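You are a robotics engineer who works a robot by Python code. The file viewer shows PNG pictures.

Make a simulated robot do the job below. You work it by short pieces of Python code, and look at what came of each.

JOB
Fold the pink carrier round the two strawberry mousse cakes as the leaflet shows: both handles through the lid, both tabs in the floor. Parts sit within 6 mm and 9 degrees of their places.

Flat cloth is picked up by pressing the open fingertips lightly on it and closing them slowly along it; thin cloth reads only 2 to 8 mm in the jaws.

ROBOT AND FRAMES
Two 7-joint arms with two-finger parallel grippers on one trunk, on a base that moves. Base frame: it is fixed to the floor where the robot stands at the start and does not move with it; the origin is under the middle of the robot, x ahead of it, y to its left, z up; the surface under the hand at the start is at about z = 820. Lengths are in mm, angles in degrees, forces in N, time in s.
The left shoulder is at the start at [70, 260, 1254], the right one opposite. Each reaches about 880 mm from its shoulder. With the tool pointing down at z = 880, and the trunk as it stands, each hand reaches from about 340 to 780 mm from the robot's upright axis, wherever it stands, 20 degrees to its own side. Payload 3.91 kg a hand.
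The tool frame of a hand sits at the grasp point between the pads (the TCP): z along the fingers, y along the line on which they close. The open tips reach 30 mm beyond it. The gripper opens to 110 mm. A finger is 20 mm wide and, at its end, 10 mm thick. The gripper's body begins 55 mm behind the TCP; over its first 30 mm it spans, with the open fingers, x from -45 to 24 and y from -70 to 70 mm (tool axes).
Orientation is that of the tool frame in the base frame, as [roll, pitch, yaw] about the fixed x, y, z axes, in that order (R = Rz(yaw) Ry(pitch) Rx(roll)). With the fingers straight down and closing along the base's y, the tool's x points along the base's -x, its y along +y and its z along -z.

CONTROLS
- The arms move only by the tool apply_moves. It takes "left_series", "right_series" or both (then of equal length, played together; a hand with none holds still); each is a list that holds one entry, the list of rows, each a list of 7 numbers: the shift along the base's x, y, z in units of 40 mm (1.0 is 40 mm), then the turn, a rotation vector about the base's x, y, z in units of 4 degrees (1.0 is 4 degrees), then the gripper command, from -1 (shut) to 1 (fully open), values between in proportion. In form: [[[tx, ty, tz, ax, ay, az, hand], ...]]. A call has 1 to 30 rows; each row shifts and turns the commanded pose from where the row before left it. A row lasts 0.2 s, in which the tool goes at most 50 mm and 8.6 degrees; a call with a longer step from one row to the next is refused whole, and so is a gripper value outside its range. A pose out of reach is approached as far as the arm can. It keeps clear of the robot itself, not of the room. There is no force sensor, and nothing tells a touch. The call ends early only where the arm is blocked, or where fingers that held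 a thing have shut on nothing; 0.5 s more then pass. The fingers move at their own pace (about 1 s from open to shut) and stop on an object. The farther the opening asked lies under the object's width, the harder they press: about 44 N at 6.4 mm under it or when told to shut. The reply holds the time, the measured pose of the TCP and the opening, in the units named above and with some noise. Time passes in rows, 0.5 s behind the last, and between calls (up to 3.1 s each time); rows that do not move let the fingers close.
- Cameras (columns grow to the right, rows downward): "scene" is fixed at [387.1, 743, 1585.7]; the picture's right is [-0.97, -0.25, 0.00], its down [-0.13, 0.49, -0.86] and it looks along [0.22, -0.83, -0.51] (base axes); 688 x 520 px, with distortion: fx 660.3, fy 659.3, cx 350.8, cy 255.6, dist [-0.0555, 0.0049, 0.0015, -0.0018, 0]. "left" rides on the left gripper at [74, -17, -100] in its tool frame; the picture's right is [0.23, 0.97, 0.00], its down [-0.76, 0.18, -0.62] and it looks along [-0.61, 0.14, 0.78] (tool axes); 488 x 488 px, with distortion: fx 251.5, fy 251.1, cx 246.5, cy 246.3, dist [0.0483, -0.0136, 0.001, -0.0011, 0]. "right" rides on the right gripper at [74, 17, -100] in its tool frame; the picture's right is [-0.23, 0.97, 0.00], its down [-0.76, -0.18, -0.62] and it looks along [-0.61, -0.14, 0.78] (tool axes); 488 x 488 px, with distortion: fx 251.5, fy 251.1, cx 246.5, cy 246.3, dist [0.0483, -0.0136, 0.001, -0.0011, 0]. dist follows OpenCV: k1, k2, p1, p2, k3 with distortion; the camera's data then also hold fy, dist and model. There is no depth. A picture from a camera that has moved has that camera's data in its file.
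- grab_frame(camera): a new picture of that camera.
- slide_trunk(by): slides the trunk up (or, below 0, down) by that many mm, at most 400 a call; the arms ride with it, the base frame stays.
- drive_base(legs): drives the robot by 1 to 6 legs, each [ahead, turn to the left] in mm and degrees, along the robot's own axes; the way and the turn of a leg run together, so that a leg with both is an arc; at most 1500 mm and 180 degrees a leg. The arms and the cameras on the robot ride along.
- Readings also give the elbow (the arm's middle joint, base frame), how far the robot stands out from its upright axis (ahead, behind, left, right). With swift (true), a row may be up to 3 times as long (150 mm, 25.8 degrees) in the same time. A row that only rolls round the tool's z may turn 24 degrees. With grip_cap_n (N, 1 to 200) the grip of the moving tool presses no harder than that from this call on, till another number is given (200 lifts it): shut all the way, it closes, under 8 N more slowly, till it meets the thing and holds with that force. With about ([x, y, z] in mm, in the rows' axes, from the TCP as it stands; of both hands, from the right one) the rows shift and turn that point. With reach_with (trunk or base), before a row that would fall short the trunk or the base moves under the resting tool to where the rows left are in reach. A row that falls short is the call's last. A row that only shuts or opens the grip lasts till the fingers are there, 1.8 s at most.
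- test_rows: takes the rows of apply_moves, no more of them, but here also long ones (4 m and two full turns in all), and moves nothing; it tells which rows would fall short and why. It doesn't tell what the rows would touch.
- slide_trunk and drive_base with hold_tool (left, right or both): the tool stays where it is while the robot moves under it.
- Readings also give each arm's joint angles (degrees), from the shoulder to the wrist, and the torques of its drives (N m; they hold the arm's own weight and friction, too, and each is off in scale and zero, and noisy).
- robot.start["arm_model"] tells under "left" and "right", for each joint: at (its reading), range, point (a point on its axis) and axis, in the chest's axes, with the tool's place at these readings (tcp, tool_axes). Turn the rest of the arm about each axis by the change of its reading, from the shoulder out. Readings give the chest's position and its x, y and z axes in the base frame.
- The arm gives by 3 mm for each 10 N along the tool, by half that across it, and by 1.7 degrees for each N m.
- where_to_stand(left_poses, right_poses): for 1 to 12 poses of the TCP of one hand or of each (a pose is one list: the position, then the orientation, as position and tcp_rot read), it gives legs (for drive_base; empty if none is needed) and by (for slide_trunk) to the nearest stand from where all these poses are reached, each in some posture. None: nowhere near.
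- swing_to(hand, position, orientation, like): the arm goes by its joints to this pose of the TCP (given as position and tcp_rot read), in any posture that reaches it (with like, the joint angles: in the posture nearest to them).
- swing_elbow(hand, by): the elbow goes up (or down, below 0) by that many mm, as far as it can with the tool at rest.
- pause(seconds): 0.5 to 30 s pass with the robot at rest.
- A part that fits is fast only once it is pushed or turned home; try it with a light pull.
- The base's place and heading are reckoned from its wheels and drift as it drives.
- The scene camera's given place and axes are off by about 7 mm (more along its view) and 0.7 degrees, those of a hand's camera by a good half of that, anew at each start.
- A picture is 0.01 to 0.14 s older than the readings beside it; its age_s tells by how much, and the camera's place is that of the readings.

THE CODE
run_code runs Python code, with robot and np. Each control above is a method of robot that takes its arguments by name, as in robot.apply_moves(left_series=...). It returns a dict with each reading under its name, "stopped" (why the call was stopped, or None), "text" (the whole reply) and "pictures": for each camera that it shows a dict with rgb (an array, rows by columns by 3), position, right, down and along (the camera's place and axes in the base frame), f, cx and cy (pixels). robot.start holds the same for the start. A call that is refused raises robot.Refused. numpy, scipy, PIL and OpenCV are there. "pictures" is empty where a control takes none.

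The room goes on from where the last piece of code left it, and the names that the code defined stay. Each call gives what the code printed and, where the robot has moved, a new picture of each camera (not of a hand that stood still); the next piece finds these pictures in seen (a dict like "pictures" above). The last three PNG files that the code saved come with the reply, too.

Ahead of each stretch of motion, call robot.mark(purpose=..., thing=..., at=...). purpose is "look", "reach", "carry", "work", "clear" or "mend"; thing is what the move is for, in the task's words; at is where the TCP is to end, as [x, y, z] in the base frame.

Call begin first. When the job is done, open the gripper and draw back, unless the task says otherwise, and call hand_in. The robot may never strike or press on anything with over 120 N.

Request:
begin()

```text
The code runs in /workdir/runs/start0.
time_s: 0.0
left_position: [316.0, 18.9, 1058.6]
left_tcp_rot: [180.0, 0.0, -180.0]
left_finger_gap: 110.0
left_joint angles: [128.9, -5.7, -114.1, 131.6, -44.6, 12.6, -136.1]
left_joint torques: [16.64, 5.5, 4.56, -2.54, 0.26, -0.04, -0.25]
left_elbow: [369.0, 193.1, 1477.2]
right_position: [455.1, -459.9, 1063.9]
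right_tcp_rot: [180.0, -0.1, 180.0]
right_finger_gap: 110.0
right_joint angles: [-37.0, 133.6, 17.1, 111.5, -51.6, 21.4, 139.9]
right_joint torques: [13.98, 12.76, 4.95, -2.09, -0.2, 0.12, 0.17]
right_elbow: [256.1, -529.1, 1450.1]
trunk travel left (down, up): [-764.0, 176.0]
robot x, y, heading: [1.3, -2.3, 0.0]
stands out: [510.0, 284.0, 323.0, 611.0]
chest position: [-0.1, -1.7, 1253.2]
chest axes: [[1.0, 0.0, -0.0001], [0.0, 1.0, 0.0002], [0.0001, -0.0002, 1.0]]
at 0 s; pictures: scene, right, left
```

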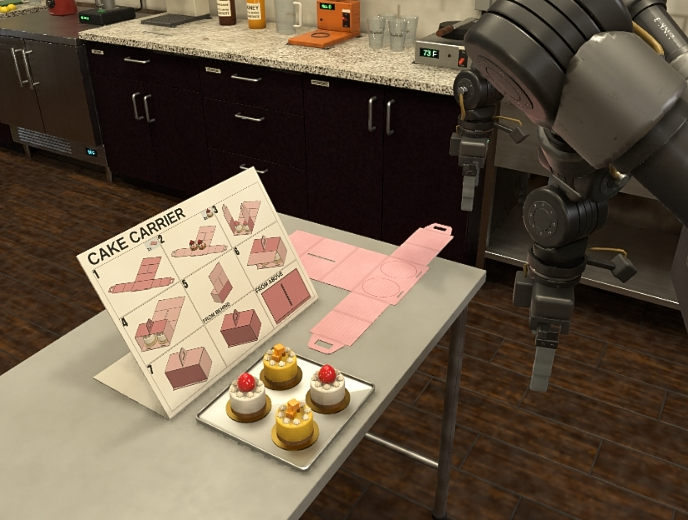

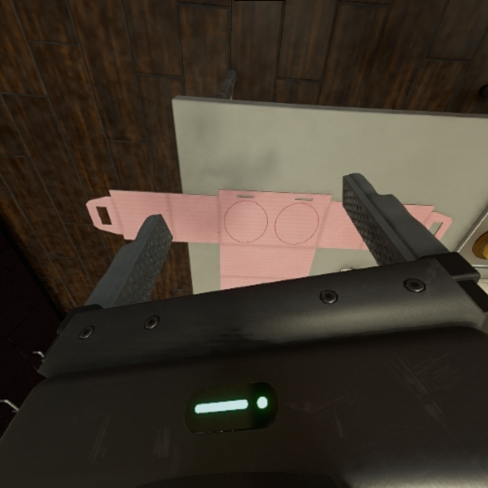

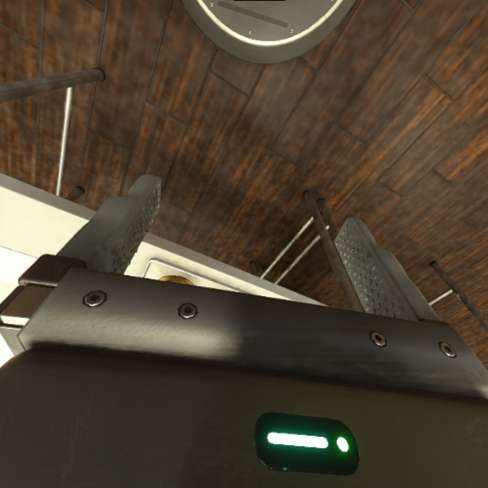

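```python
from PIL import Image
import cv2, json
S=robot.start
print(S.keys())
for k,v in S['pictures'].items():
    print(k,{a:b for a,b in v.items() if a!='rgb'})
print(S['arm_model'])
def crop(img,box,s,name):
    im=Image.fromarray(np.asarray(img).astype(np.uint8)).crop(box)
    im=im.resize((int(im.width*s),int(im.height*s)),Image.LANCZOS); im.save(name)
ims=[robot.grab_frame(camera='scene') for i in range(12)]
print(ims[0].keys(), ims[0]['text'])
sc=np.mean([i['pictures']['scene']['rgb'] for i in ims],axis=0)
crop(sc,(70,160,330,425),5,'leaf.png')
crop(sc,(270,205,480,365),6,'car.png')
```

```text
dict_keys(['stopped', 'text', 'time_s', 'left_position', 'left_tcp_rot', 'left_finger_gap', 'left_joint angles', 'left_joint torques', 'left_elbow', 'right_position', 'right_tcp_rot', 'right_finger_gap', 'right_joint angles', 'right_joint torques', 'right_elbow', 'trunk travel left (down, up)', 'robot x, y, heading', 'stands out', 'chest position', 'chest axes', 'pictures', 'arm_model'])
scene {'position': array([ 387.1,  743. , 1585.7]), 'right': array([-0.9675, -0.2528,  0.    ]), 'down': array([-0.1293,  0.4947, -0.8594]), 'along': array([ 0.2172, -0.8315, -0.5113]), 'f': 660.3, 'cx': 350.8, 'cy': 255.6, 'fy': 659.3, 'dist': array([-0.0555,  0.0049,  0.0015, -0.0018,  0.    ]), 'model': 'radial', 'age_s': 0.095}
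right {'position': array([ 381.3, -442.4, 1166.7]), 'right': array([0.2269, 0.9739, 0.    ]), 'down': array([ 0.7615, -0.1775,  0.6234]), 'along': array([ 0.6071, -0.1414, -0.7819]), 'f': 251.5, 'cx': 246.5, 'cy': 246.3, 'fy': 251.1, 'dist': array([ 0.0483, -0.0136,  0.001 , -0.0011,  0.    ]), 'model': 'radial', 'age_s': 0.094}
left {'position': array([ 242.7,    1.7, 1158.2]), 'right': array([-2.281e-01,  9.736e-01,  2.000e-04]), 'down': array([0.7617, 0.1784, 0.623 ]), 'along': array([ 0.6065,  0.1422, -0.7822]), 'f': 251.5, 'cx': 246.5, 'cy': 246.3, 'fy': 251.1, 'dist': array([ 0.0483, -0.0136,  0.001 , -0.0011,  0.    ]), 'model': 'radial', 'age_s': 0.103}
{'left': {'at': [128.91, -5.66, -114.11, 131.55, -44.59, 12.65, -136.06], 'range': [[-66.0, 170.0], [-23.0, 147.0], [-147.0, 147.0], [2.0, 144.0], [-84.0, 84.0], [-115.0, 115.0], [-172.0, 172.0]], 'point': [[69.8, 188.1, 0.0], [69.8, 260.4, 0.0], [157.7, 249.2, 71.0], [368.6, 195.0, 225.0], [303.6, 31.4, 70.6], [315.9, 19.6, -5.0], [315.9, 19.6, -60.0]], 'axis': [[0.0, -1.0, 0.0002], [-0.6282, 0.0002, 0.778], [-0.7742, 0.0984, -0.6252], [0.6048, 0.4064, -0.6849], [-0.7032, 0.6762, -0.2197], [0.6931, 0.7208, 0.0], [-0.0005, 0.0005, 1.0]], 'slides': [False, False, False, False, False, False, False], 'tcp': [316.0, 19.5, -195.0], 'tool_axes': [[-1.0, -0.0011, -0.0005], [-0.0011, 1.0, -0.0005], [0.0005, -0.0005, -1.0]]}, 'right': {'at': [-36.98, 133.58, 17.13, 111.45, -51.63, 21.37, 139.87], 'range': [[-66.0, 170.0], [-23.0, 147.0], [-147.0, 147.0], [2.0, 144.0], [-84.0, 84.0], [-115.0, 115.0], [-172.0, 172.0]], 'point': [[69.8, -187.5, 0.1], [69.8, -259.9, 0.1], [116.9, -342.1, 62.7], [254.4, -527.6, 196.1], [433.9, -440.9, 73.3], [455.5, -459.1, 1.1], [455.6, -459.1, -53.9]], 'axis': [[0.0, -1.0, 0.0002], [-0.7989,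 0.0001, 0.6015], [0.4147, -0.7242, 0.5509], [0.181, 0.659, 0.7301], [0.7121, -0.5998, 0.3649], [0.6442, 0.7649, 0.0001], [0.0005, -0.0003, -1.0]], 'slides': [False, False, False, False, False, False, False], 'tcp': [455.6, -459.2, -188.9], 'tool_axes': [[-1.0, -0.0004, -0.0005], [-0.0004, 1.0, -0.0003], [0.0005, -0.0003, -1.0]]}}
dict_keys(['stopped', 'text', 'taken', 'pictures']) taken
at 0 s; pictures: leaf.png, car.png
```

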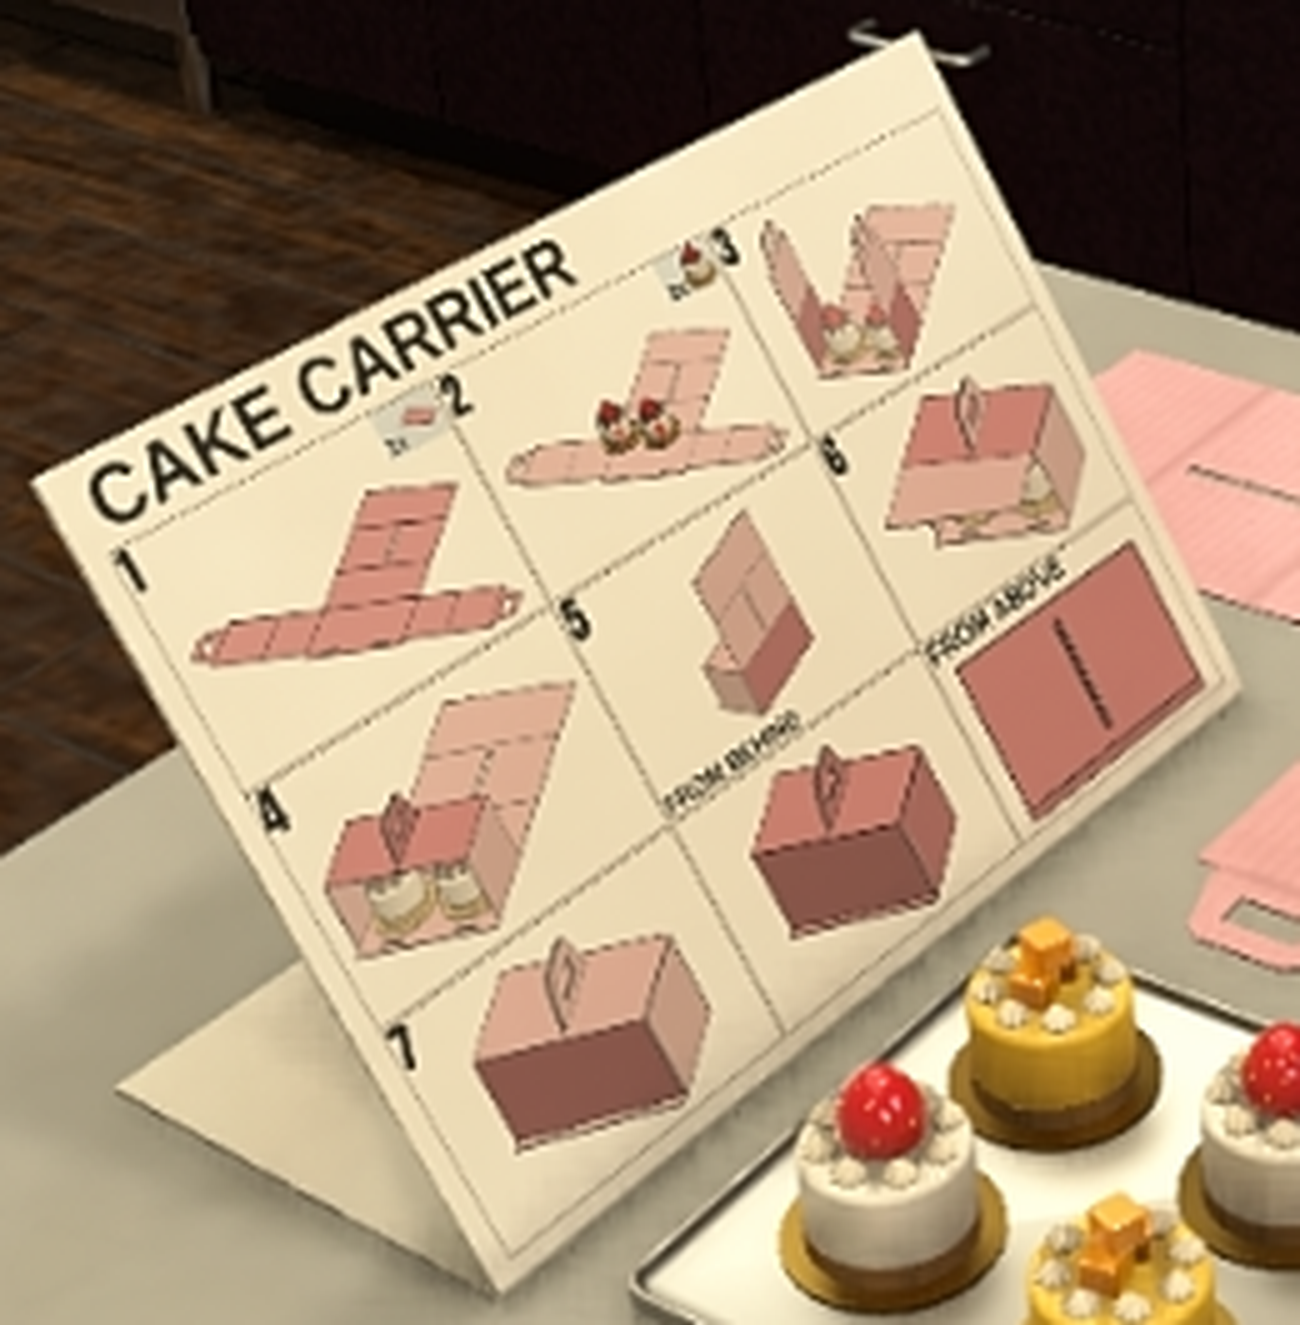

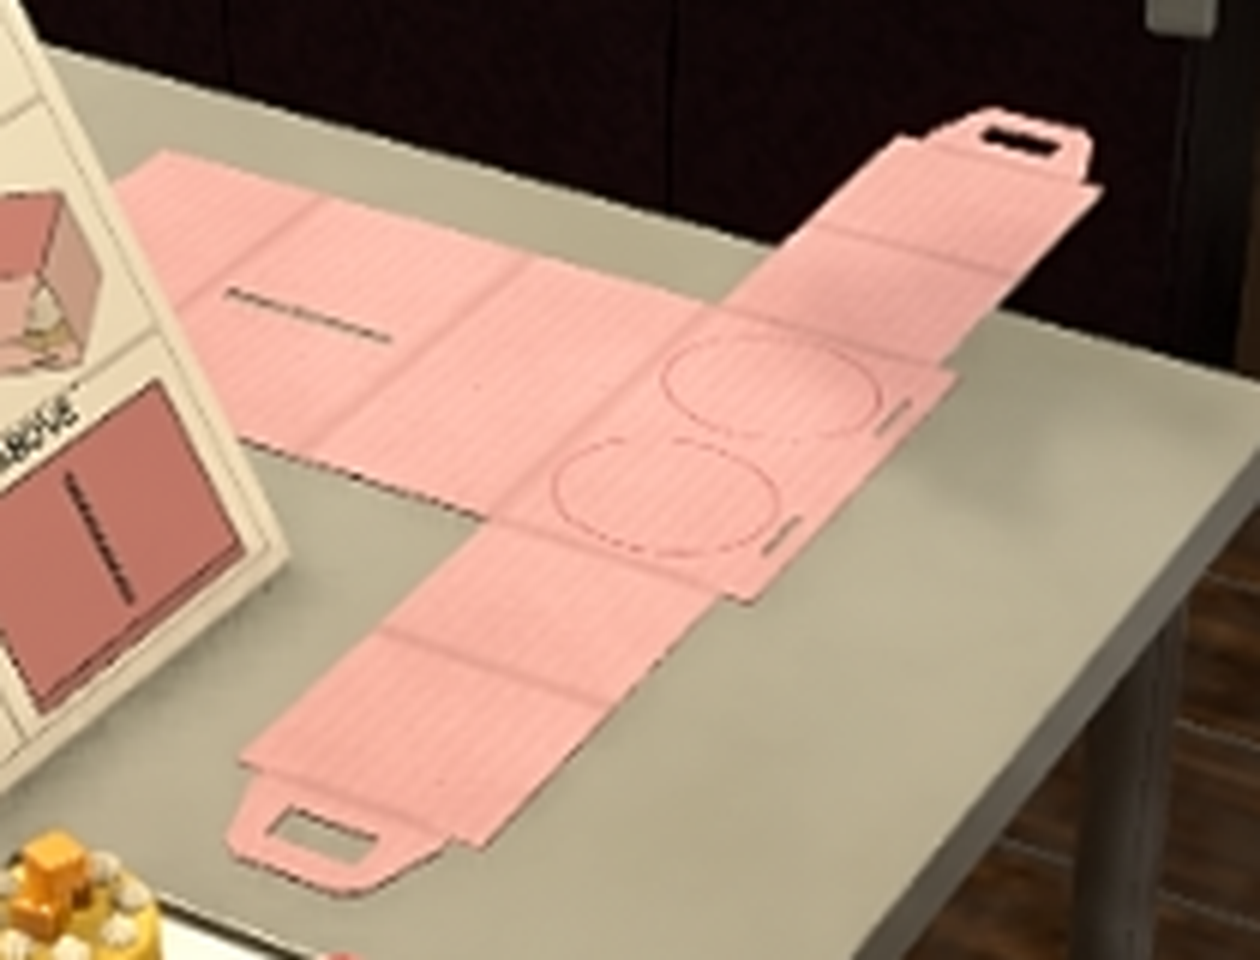

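```python
from scipy.spatial.transform import Rotation as Rot
def K(c): return np.array([[c['f'],0,c['cx']],[0,c.get('fy',c['f']),c['cy']],[0,0,1]])
def Rc(c): return np.array([c['right'],c['down'],c['along']])
def ray(c,uv):
    p=cv2.undistortPoints(np.array(uv,float).reshape(-1,1,2),K(c),np.array(c['dist'])).reshape(-1,2)
    d=np.c_[p,np.ones(len(p))]@Rc(c)
    return d/np.linalg.norm(d,axis=1)[:,None]
def onz(c,uv,z):
    d=ray(c,uv); t=(z-c['position'][2])/d[:,2]
    return c['position']+d*t[:,None]
def proj(c,P):
    P=np.array(P,float).reshape(-1,3); q=(P-c['position'])@Rc(c).T
    return cv2.projectPoints(q,np.zeros(3),np.zeros(3),K(c),np.array(c['dist']))[0].reshape(-1,2)
def avg(cam,n=8):
    ims=[robot.grab_frame(camera=cam)['pictures'][cam] for i in range(n)]
    c=dict(ims[-1]); c['rgb']=np.mean([i['rgb'] for i in ims],axis=0).astype(np.float32)
    for k in ['position','right','down','along']: c[k]=np.mean([i[k] for i in ims],axis=0)
    return c
def ortho(c,z,x0,x1,y0,y1,s=2,name=None,grid=50):
    # up=+x, left=+y
    xs=np.arange(x1,x0,-1/s); ys=np.arange(y1,y0,-1/s)
    Y,X=np.meshgrid(ys,xs)
    uv=proj(c,np.c_[X.ravel(),Y.ravel(),np.full(X.size,z)]).reshape(*X.shape,2).astype(np.float32)
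    im=cv2.remap(np.asarray(c['rgb'],np.float32),uv[...,0],uv[...,1],cv2.INTER_CUBIC).clip(0,255).astype(np.uint8)
    if grid:
        for x in range(int(np.ceil(x0/grid))*grid,int(x1),grid):
            r=int((x1-x)*s); cv2.line(im,(0,r),(12,r),(0,255,255),1); cv2.putText(im,str(x),(14,r+4),0,0.4,(0,255,255),1)
            for y in range(int(np.ceil(y0/grid))*grid,int(y1),grid):
                cv2.drawMarker(im,(int((y1-y)*s),r),(0,160,255),cv2.MARKER_CROSS,6,1)
        for y in range(int(np.ceil(y0/grid))*grid,int(y1),grid):
            r=int((y1-y)*s); cv2.line(im,(r,0),(r,12),(0,255,255),1); cv2.putText(im,str(y),(r-15,24),0,0.4,(0,255,255),1)
    if name: Image.fromarray(im).save(name)
    return im
s0=avg('scene',16); r0=avg('right',16); l0=avg('left',8)
ortho(s0,820,300,950,-750,250,1.4,'o1.png')
ortho(r0,820,300,700,-750,-50,2,'o2.png')
src=np.array([[35,484],[917,32],[1243,690],[498,1293]])/5+[70,160]-0.5
H=cv2.getPerspectiveTransform(src.astype(np.float32),np.array([[0,0],[1500,0],[1500,1150],[0,1150]],np.float32))
Image.fromarray(cv2.warpPerspective(s0['rgb'],H,(1500,1150),flags=cv2.INTER_CUBIC).clip(0,255).astype(np.uint8)).save('leaf.png')
```

```text
at 0 s; pictures: o1.png, o2.png, leaf.png
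```

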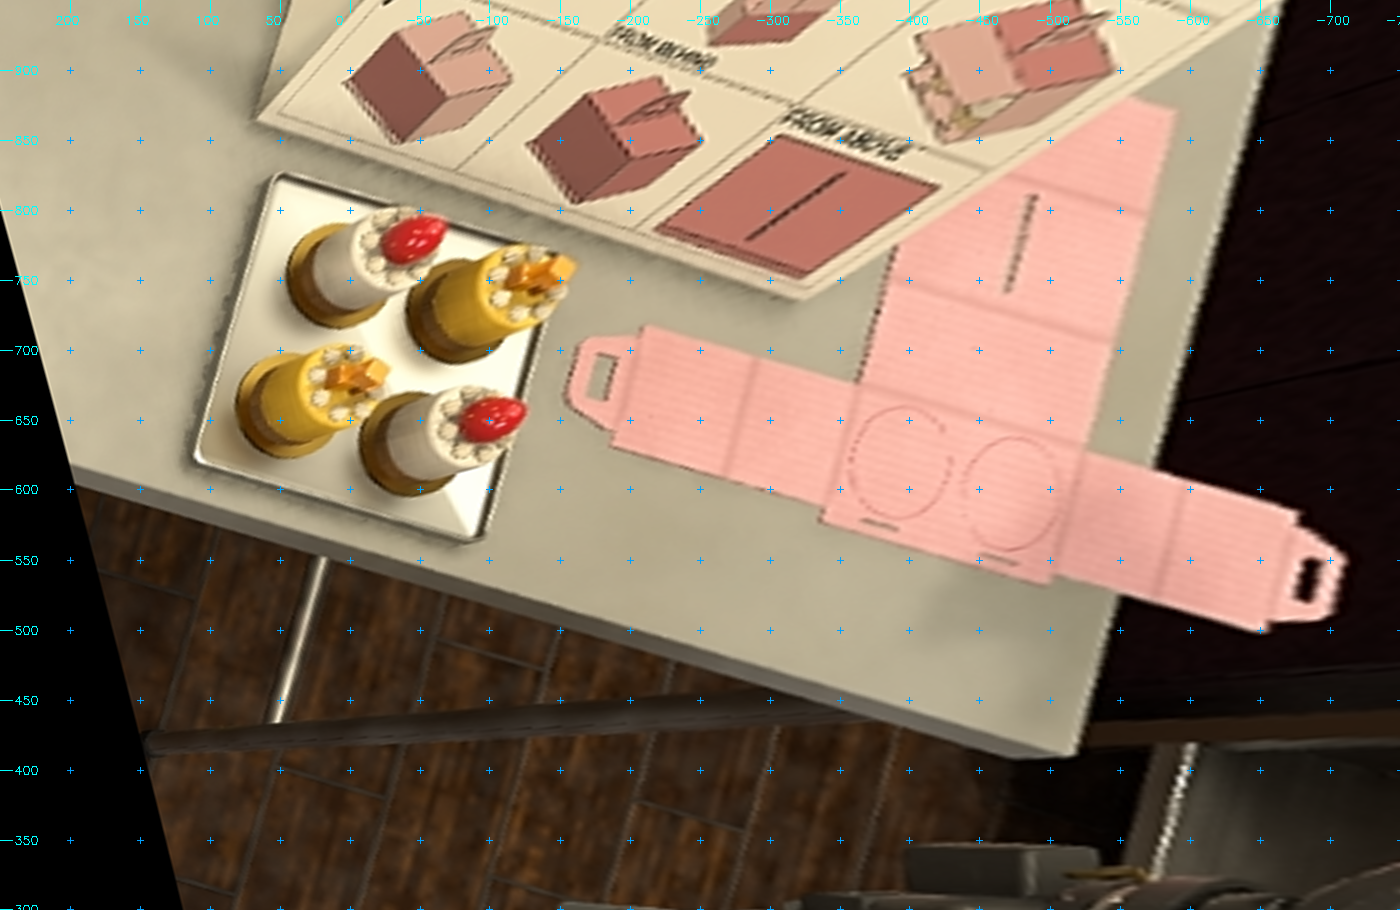

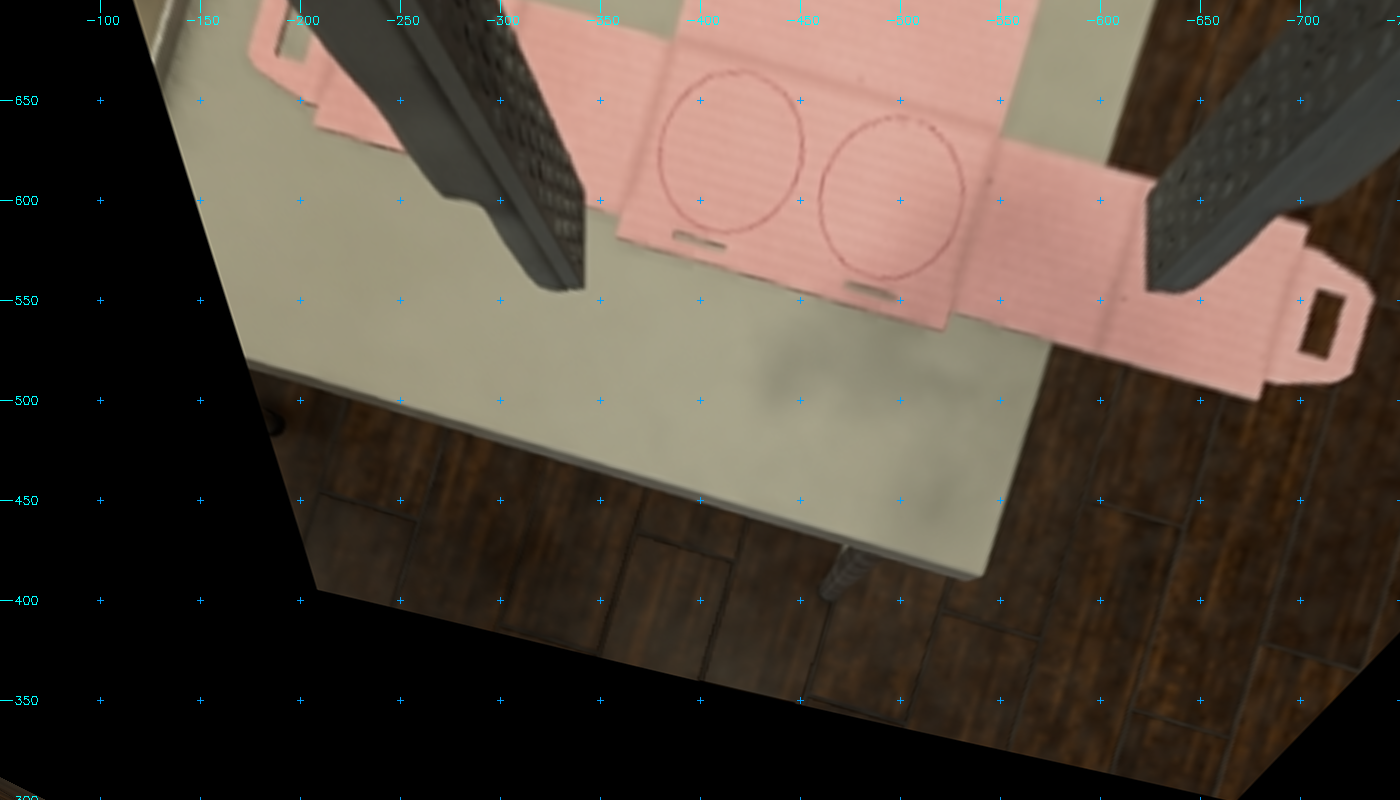

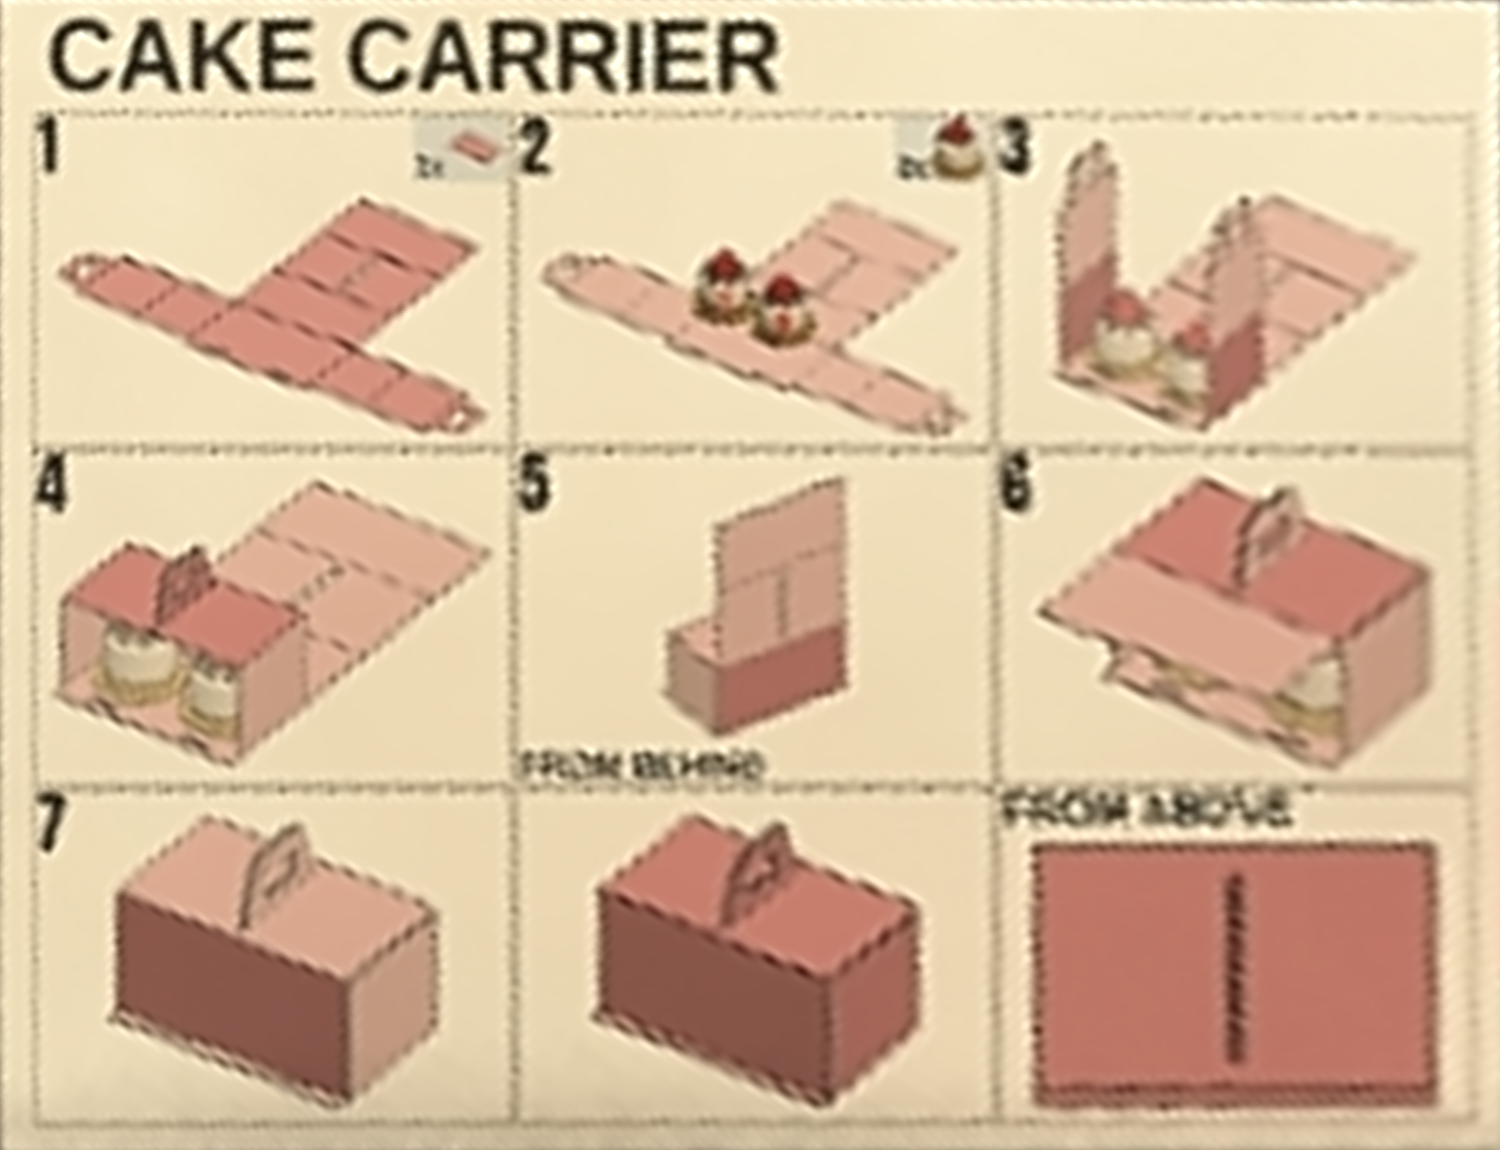

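```python
a=ortho(s0,0,-800,1600,-2400,600,0.3,None,200)
b=ortho(r0,0,-800,1600,-2400,600,0.3,None,200)
c=ortho(l0,0,-800,1600,-2400,600,0.3,None,200)
Image.fromarray(np.vstack([np.hstack([a,b]),np.hstack([c,c*0])])).save('floor.png')
crop(s0['rgb'],(430,40,688,400),4,'grip.png')
crop(r0['rgb'],(70,150,488,330),4,'r.png')
```

```text
at 0 s; pictures: floor.png, grip.png, r.png
```

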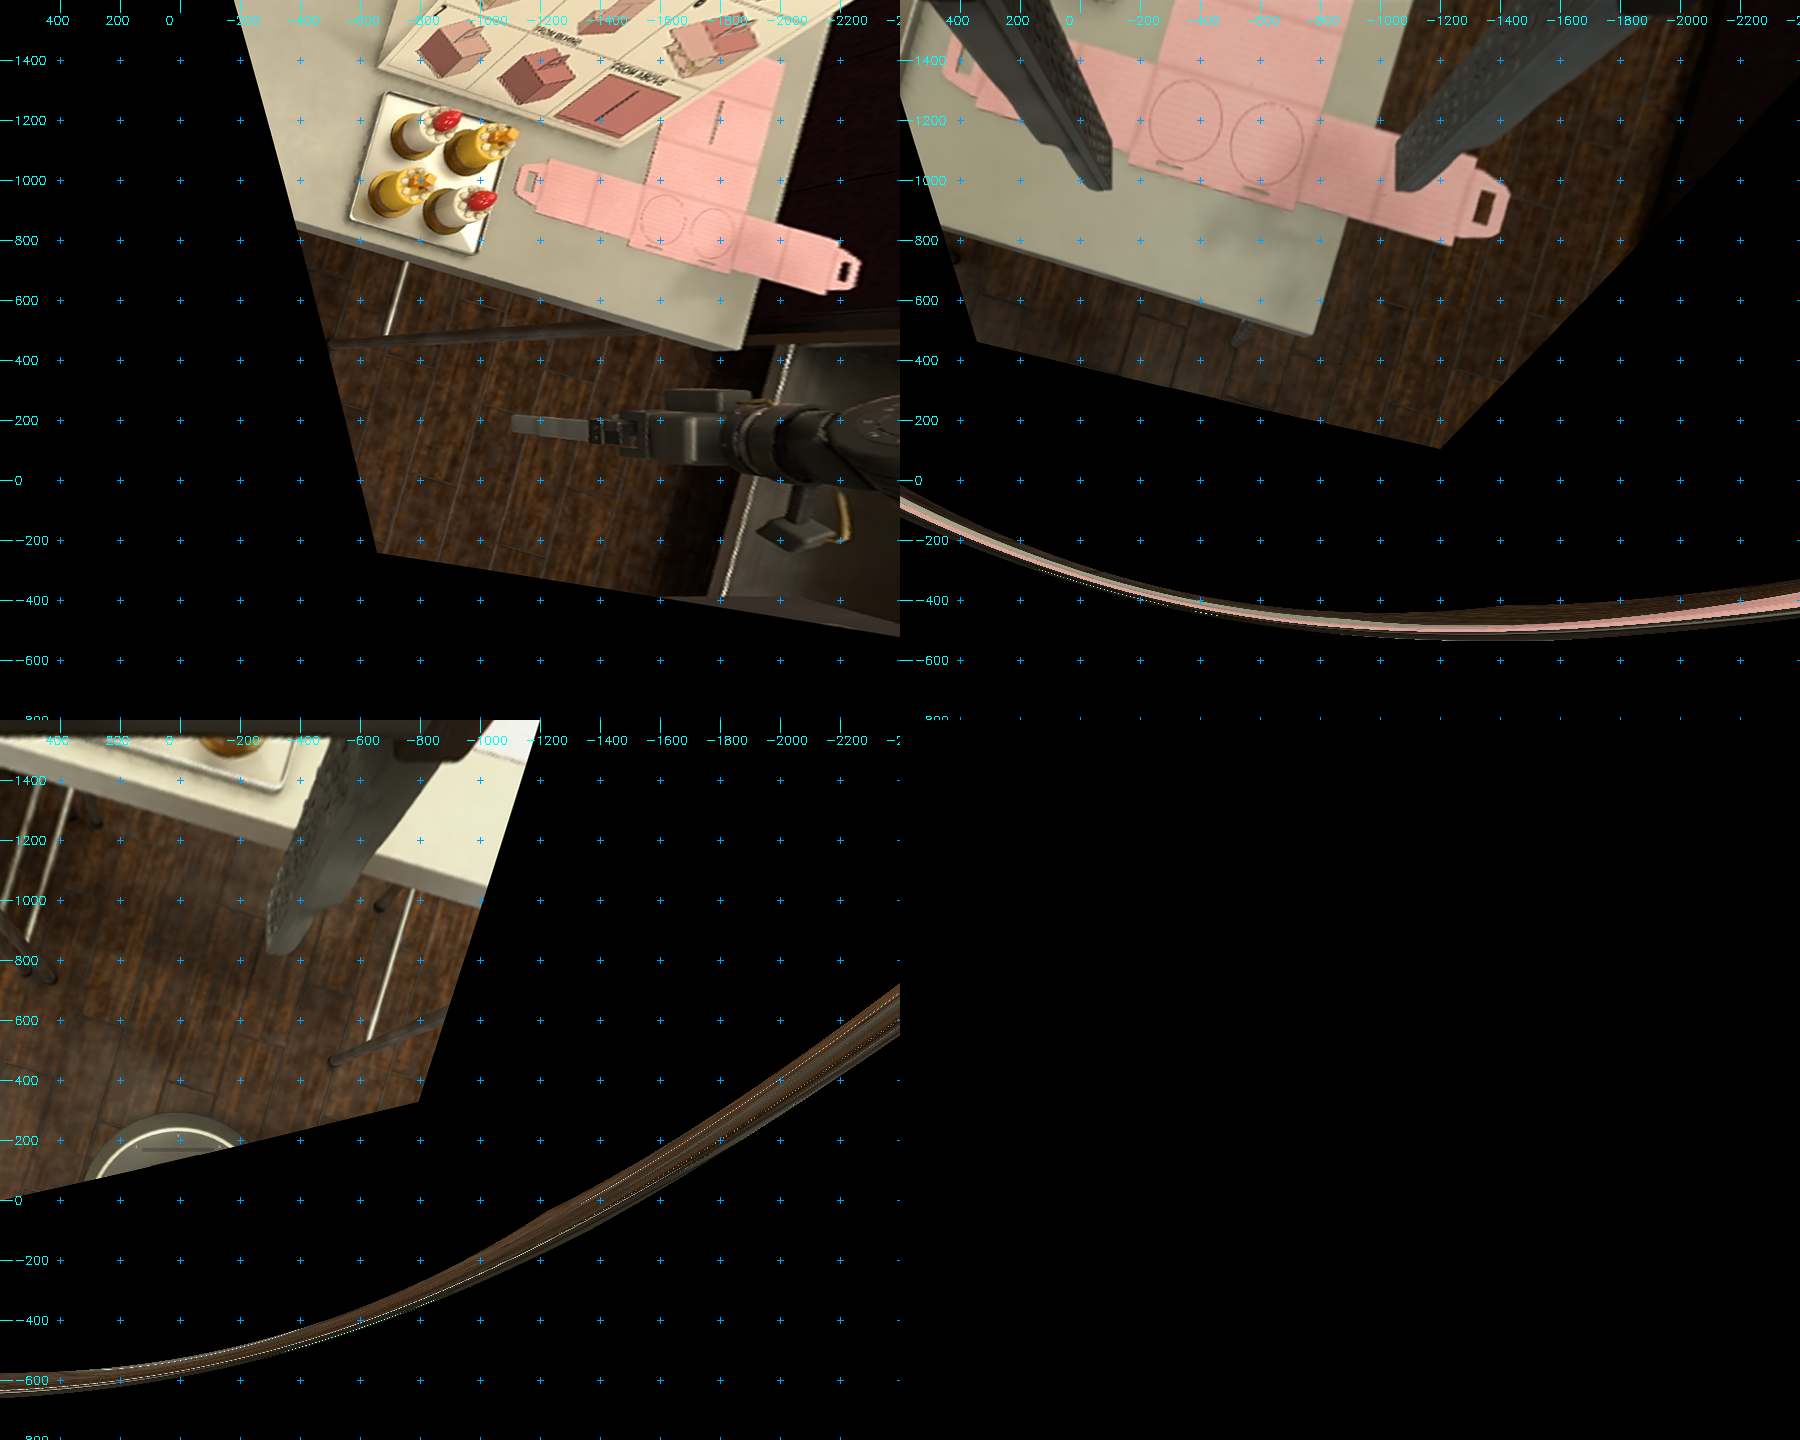

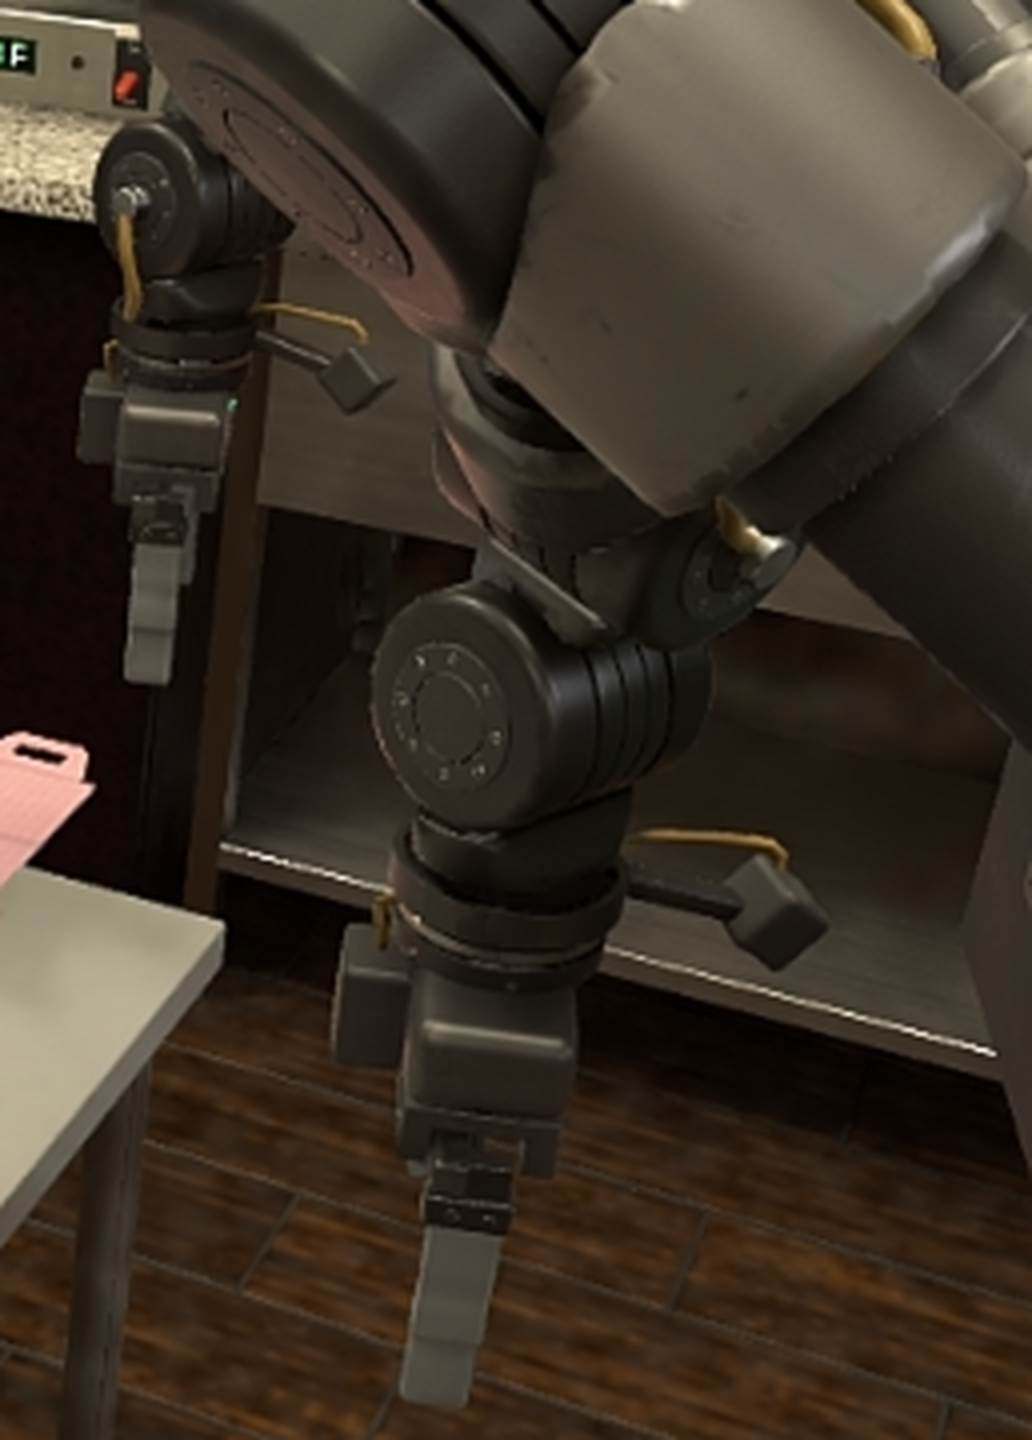

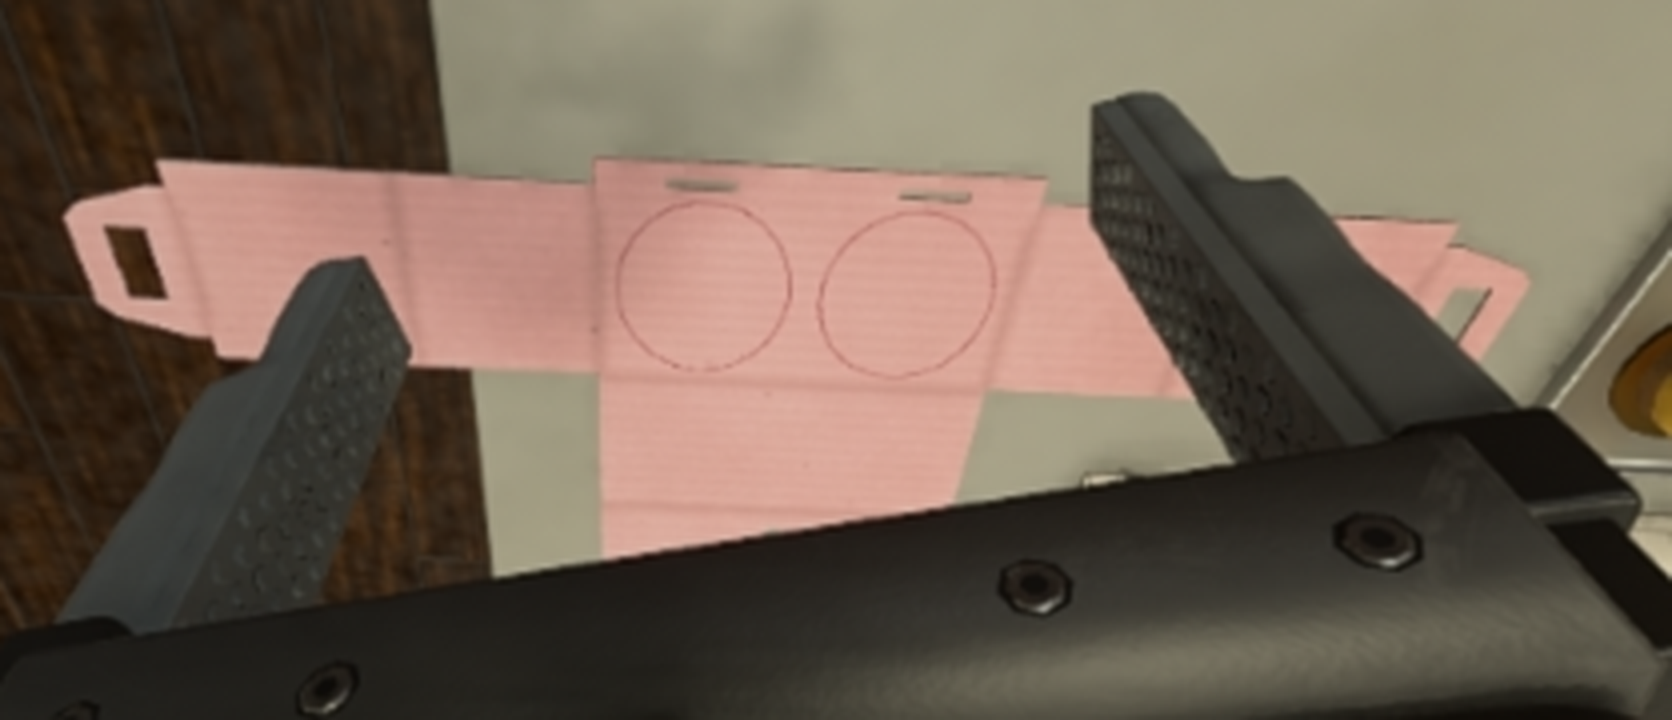

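```python
from scipy.optimize import least_squares
AM=S['arm_model']
def rotm(ax,deg):
    ax=np.array(ax,float); ax=ax/np.linalg.norm(ax); t=np.radians(deg)
    Kx=np.array([[0,-ax[2],ax[1]],[ax[2],0,-ax[0]],[-ax[1],ax[0],0]])
    return np.eye(3)+np.sin(t)*Kx+(1-np.cos(t))*Kx@Kx
for h in AM:
    for k in ['at','range','point','axis','tcp','tool_axes']: AM[h][k]=np.array(AM[h][k],float)
def fk(h,q):
    m=AM[h]; R=np.eye(3); t=np.zeros(3); P=[];A=[]
    for i in range(7):
        p=m['point'][i]; P.append(R@p+t); A.append(R@m['axis'][i])
        Ri=rotm(m['axis'][i],q[i]-m['at'][i]); t=R@(p-Ri@p)+t; R=R@Ri
    return R@m['tcp']+t, R@m['tool_axes'].T, np.array(P), np.array(A)
def ik(h,p,R,q0,it=40,center=0.0):
    q=np.array(q0,float); lo=AM[h]['range'][:,0]+3; hi=AM[h]['range'][:,1]-3; mid=(lo+hi)/2; hw=(hi-lo)/2
    for k in range(it):
        pp,RR,P,A=fk(h,q)
        e=np.r_[(p-pp)/300,Rot.from_matrix(R@RR.T).as_rotvec()]
        if np.linalg.norm(e)<2e-3 and k>2: break
        J=np.vstack([np.cross(A,pp-P).T/300,A.T])
        w=np.ones(7)
        for _ in range(2):
            Jw=J*w; Ji=Jw.T@np.linalg.inv(Jw@Jw.T+1e-3*np.eye(6)); dq=w*(Ji@e)
            g=-((q-mid)/hw)**5*center*(k<6)
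            dq=dq+w*((np.eye(7)-Ji@Jw)@g)
            w=np.where(((q<=lo)&(dq<0))|((q>=hi)&(dq>0)),0,w)
        n=np.abs(dq).max()
        if n>0.3: dq*=0.3/n
        q=np.clip(q+np.degrees(dq),lo,hi)
    return q,np.linalg.norm(e),P
def toR(rpy): return Rot.from_euler('xyz',rpy,degrees=True).as_matrix()
# finger profile in the tool frame
Rt=toR(S['right_tcp_rot'])
ct=dict(r0); ct['position']=np.array([74,17,-100.]); 
for k in ['right','down','along']: ct[k]=Rt.T@r0[k]
print([ct[k] for k in ['right','down','along']], Rt.T@(r0['position']-np.array(S['right_position'])))
ys=np.arange(-90,90,1/8); zs=np.arange(45,-60,-1/8); Y,Z=np.meshgrid(ys,zs)
uv=proj(ct,np.c_[np.full(Y.size,10),Y.ravel(),Z.ravel()]).reshape(*Y.shape,2).astype(np.float32)
im=(cv2.remap(r0['rgb'],uv[...,0],uv[...,1],cv2.INTER_CUBIC)*1.5).clip(0,255).astype(np.uint8)
for y in range(-85,90,10):
    for z in range(-50,45,10): cv2.drawMarker(im,(int((y+90)*8),int((45-z)*8)),(0,255,255),cv2.MARKER_CROSS,6,1)
Image.fromarray(im).save('fing.png')
for i in range(4):
    g=robot.grab_frame(camera='right')['pictures']['right']; print(g['position'],g['along'])
```

```text
[array([-2.26899654e-01,  9.73900000e-01, -3.96015006e-04]), array([-0.7604108 , -0.1775    , -0.62472812]), array([-0.60846375, -0.1414    ,  0.78083922])] [  73.97930735   17.5        -102.67103819]
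[ 381.3 -442.4 1166.7] [ 0.6071 -0.1414 -0.7819]
[ 381.3 -442.4 1166.7] [ 0.6071 -0.1414 -0.7819]
[ 381.3 -442.4 1166.7] [ 0.6071 -0.1414 -0.7819]
[ 381.3 -442.4 1166.7] [ 0.6071 -0.1414 -0.7819]
at 0 s; pictures: fing.png
```

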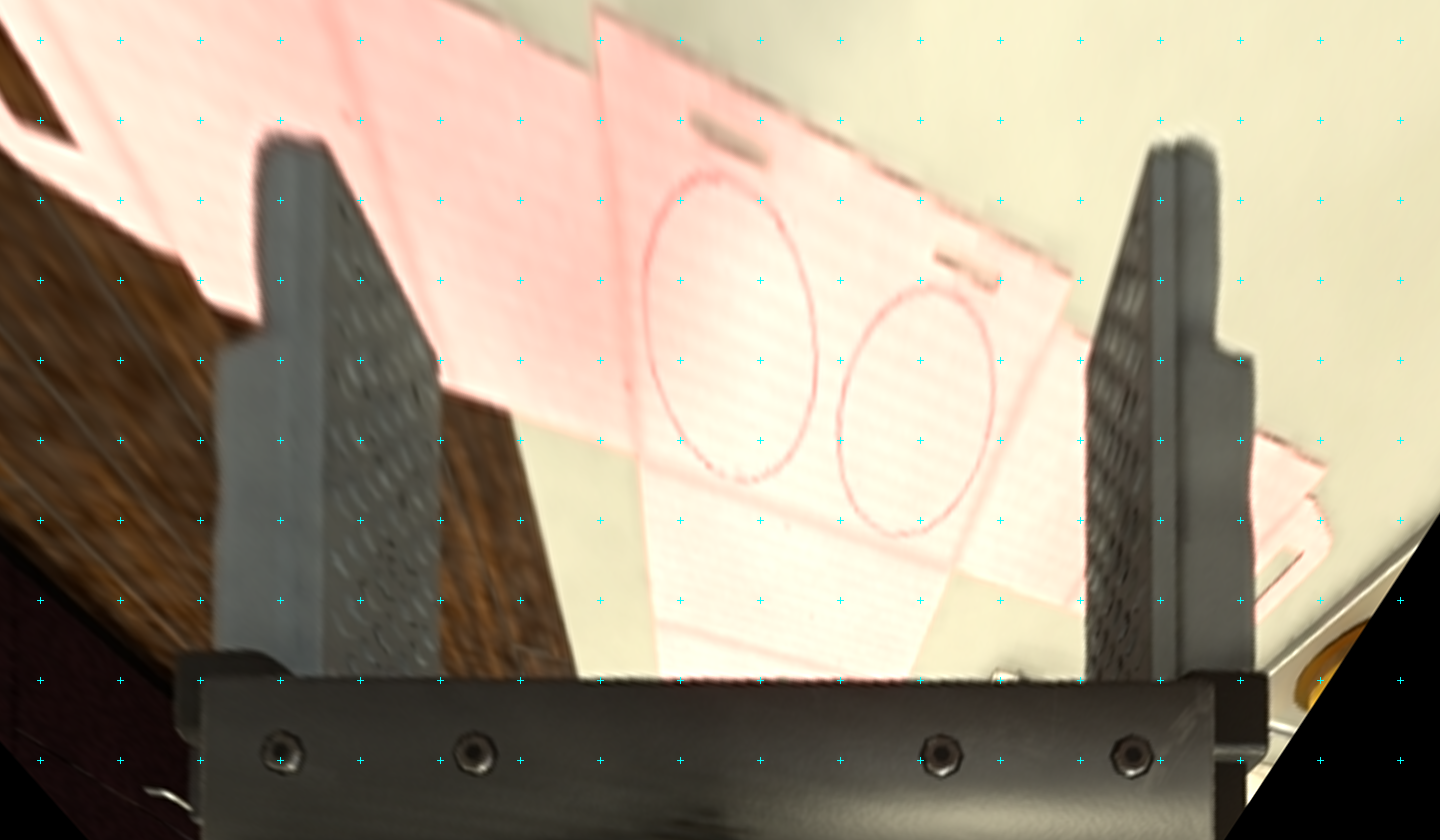

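```python
import time
Z=np.array([0,0,1.])
class Fr:
    def __init__(s,O,h): s.O=np.array(O,float); s.h=h; s.R=rotm(Z,h)
    def p(s,*v): return s.O+np.array(v if len(v)==3 else v[0],float)@s.R.T
    def inv(s,P): return (np.array(P,float)-s.O)@s.R
    def T(s,p,R): return s.p(p), s.R@R
def ZX(z,x):
    z=np.array(z,float); z/=np.linalg.norm(z); x=np.array(x,float); x=x-z*(x@z); x/=np.linalg.norm(x)
    return np.c_[x,np.cross(z,x),z]
def cs(d): return np.cos(np.radians(d)),np.sin(np.radians(d))
C0=Fr([613,-455.5,820],-15.7); C1=Fr(C0.O,-35)
def wingdir(sg,t): c,s=cs(t); return np.array([0,sg*c,s])
def wingpose(F,sg,t1,t2,t3,dep=15,L=(84,79,82,36)):
    p=np.array([0,sg*L[0],1.])+L[1]*wingdir(sg,t1)+L[2]*wingdir(sg,t2)+(L[3]+30-dep)*wingdir(sg,t3)
    return F.T(p,ZX(-wingdir(sg,t3),[-1,0,0]))
def fd(t): c,s=cs(t); return np.array([c,0,s])
def flappose(F,t1,t2,t3):
    p=np.array([45,-94,1.])+80*fd(t1)+92*fd(t2)+22*fd(t3)
    return F.T(p,ZX([0,1,0],-fd(t3)))
def interp(P,dl=60,da=20):
    out=[]
    for (p0,R0),(p1,R1) in zip(P[:-1],P[1:]):
        rv=Rot.from_matrix(R1@R0.T).as_rotvec(); n=int(max(1,np.ceil(np.linalg.norm(p1-p0)/dl),np.ceil(np.degrees(np.linalg.norm(rv))/da)))
        for i in range(1,n+1): out.append((p0+(p1-p0)*i/n,Rot.from_rotvec(rv*i/n).as_matrix()@R0))
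    return out
Rw=[wingpose(C0,-1,t,t,t) for t in (0,30,60,90)]+[wingpose(C0,-1,90,180,90),wingpose(C1,-1,90,180,90)]
Rf=[flappose(C1,*t) for t in [(0,0,0),(45,45,45),(90,90,90),(90,135,135),(90,180,180),(90,180,225),(90,180,270)]]
dn=lambda x:C0.R@ZX([0,0,-1],x)
Lc=[(np.array([635,-60,980.]),dn([0,-1,0])),(np.array([635,-60,865.]),dn([0,-1,0])),(C0.p(0,-42,45),dn([0,-1,0])),(np.array([755,-10,865.]),dn([0,-1,0])),(C0.p(0,42,45),dn([0,-1,0])),(C0.p(0,230,30),dn([0,-1,0])),C0.T([0,170,120],rotm([1,0,0],40)@ZX([0,0,-1],[0,-1,0]))]
Lw=[wingpose(C0,1,t,t,t) for t in (25,60,90)]+[wingpose(C0,1,90,180,90)]
Lh=[C1.T([-50,0,100],ZX([1,0,-.15],[0,0,1]))]
def check(h,P,st,q0=None,verbose=False):
    x,y,hd,zc=st; B=Fr([x,y,zc],hd); q=AM[h]['at'] if q0 is None else np.array(q0,float)
    p,R,_,_=fk(h,q); cur=(p,R); res=[]
    for T in P:
        T=(B.inv(T[0]),B.R.T@T[1]); w=0
        for p,R in interp([cur,T],90,25):
            q,e,J=ik(h,p,R,q,12,0.1); w=max(w,e)
        cur=T; res.append(round(w*300))
        if verbose: print(round(w*300),q.round(),B.p(J[3]).round())
    return res
t=time.time()
for st in [(110,-380,-15,1150),(150,-450,-15,1150),(130,-480,-5,1150),(130,-480,-5,1050),(130,-480,-15,1250),(120,-560,0,1150),(180,-300,-25,1150),(150,-400,-20,1100)]:
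    print(st,check('right',Rw+Rf,st),check('left',Lc+Lw+Lh,st))
print(time.time()-t)
def P6(T): return [float(v) for v in np.r_[T[0],Rot.from_matrix(T[1]).as_euler('xyz',degrees=True)]]
print(robot.where_to_stand(left_poses=[P6(T) for T in (Lc+Lw+Lh)[:12]],right_poses=[P6(T) for T in (Rw[:5]+Rf)[:12]])['text'])
```

```text
(110, -380, -15, 1150) [172, 92, 22, 170, 242, 276, 251, 177, 89, 96, 157, 167, 168] [1, 0, 0, 0, 0, 0, 0, 130, 131, 60, 5, 26]
(150, -450, -15, 1150) [169, 89, 120, 214, 303, 339, 243, 178, 104, 133, 195, 202, 202] [108, 0, 0, 0, 0, 0, 0, 238, 209, 70, 5, 39]
(130, -480, -5, 1150) [147, 71, 100, 214, 264, 315, 229, 145, 78, 123, 187, 194, 193] [0, 0, 0, 0, 0, 0, 0, 106, 125, 166, 180, 497]
(130, -480, -5, 1050) [68, 18, 126, 195, 280, 300, 228, 74, 13, 71, 131, 135, 132] [0, 0, 0, 0, 0, 0, 0, 112, 99, 123, 142, 247]
(130, -480, -15, 1250) [252, 188, 99, 250, 334, 366, 332, 271, 196, 219, 281, 291, 292] [112, 0, 0, 0, 0, 0, 0, 210, 159, 224, 234, 398]
(120, -560, 0, 1150) [166, 94, 131, 257, 303, 356, 297, 153, 100, 154, 218, 225, 223] [0, 0, 0, 30, 0, 0, 0, 120, 88, 163, 181, 209]
(180, -300, -25, 1150) [174, 99, 0, 147, 237, 244, 251, 182, 87, 77, 137, 147, 150] [131, 14, 3, 0, 0, 0, 0, 174, 145, 0, 0, 86]
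(150, -400, -20, 1100) [130, 77, 44, 216, 277, 313, 226, 156, 77, 88, 146, 155, 155] [126, 25, 0, 0, 0, 0, 0, 191, 136, 48, 0, 70]
1.3888370990753174
solution.py:74: UserWarning: Gimbal lock detected. Setting third angle to zero since it is not possible to uniquely determine all angles.
legs: [[0.0, -63.4], [335.4, 0.0], [0.0, 48.4]]
by: -200.0
at 0 s; pictures: scene
```

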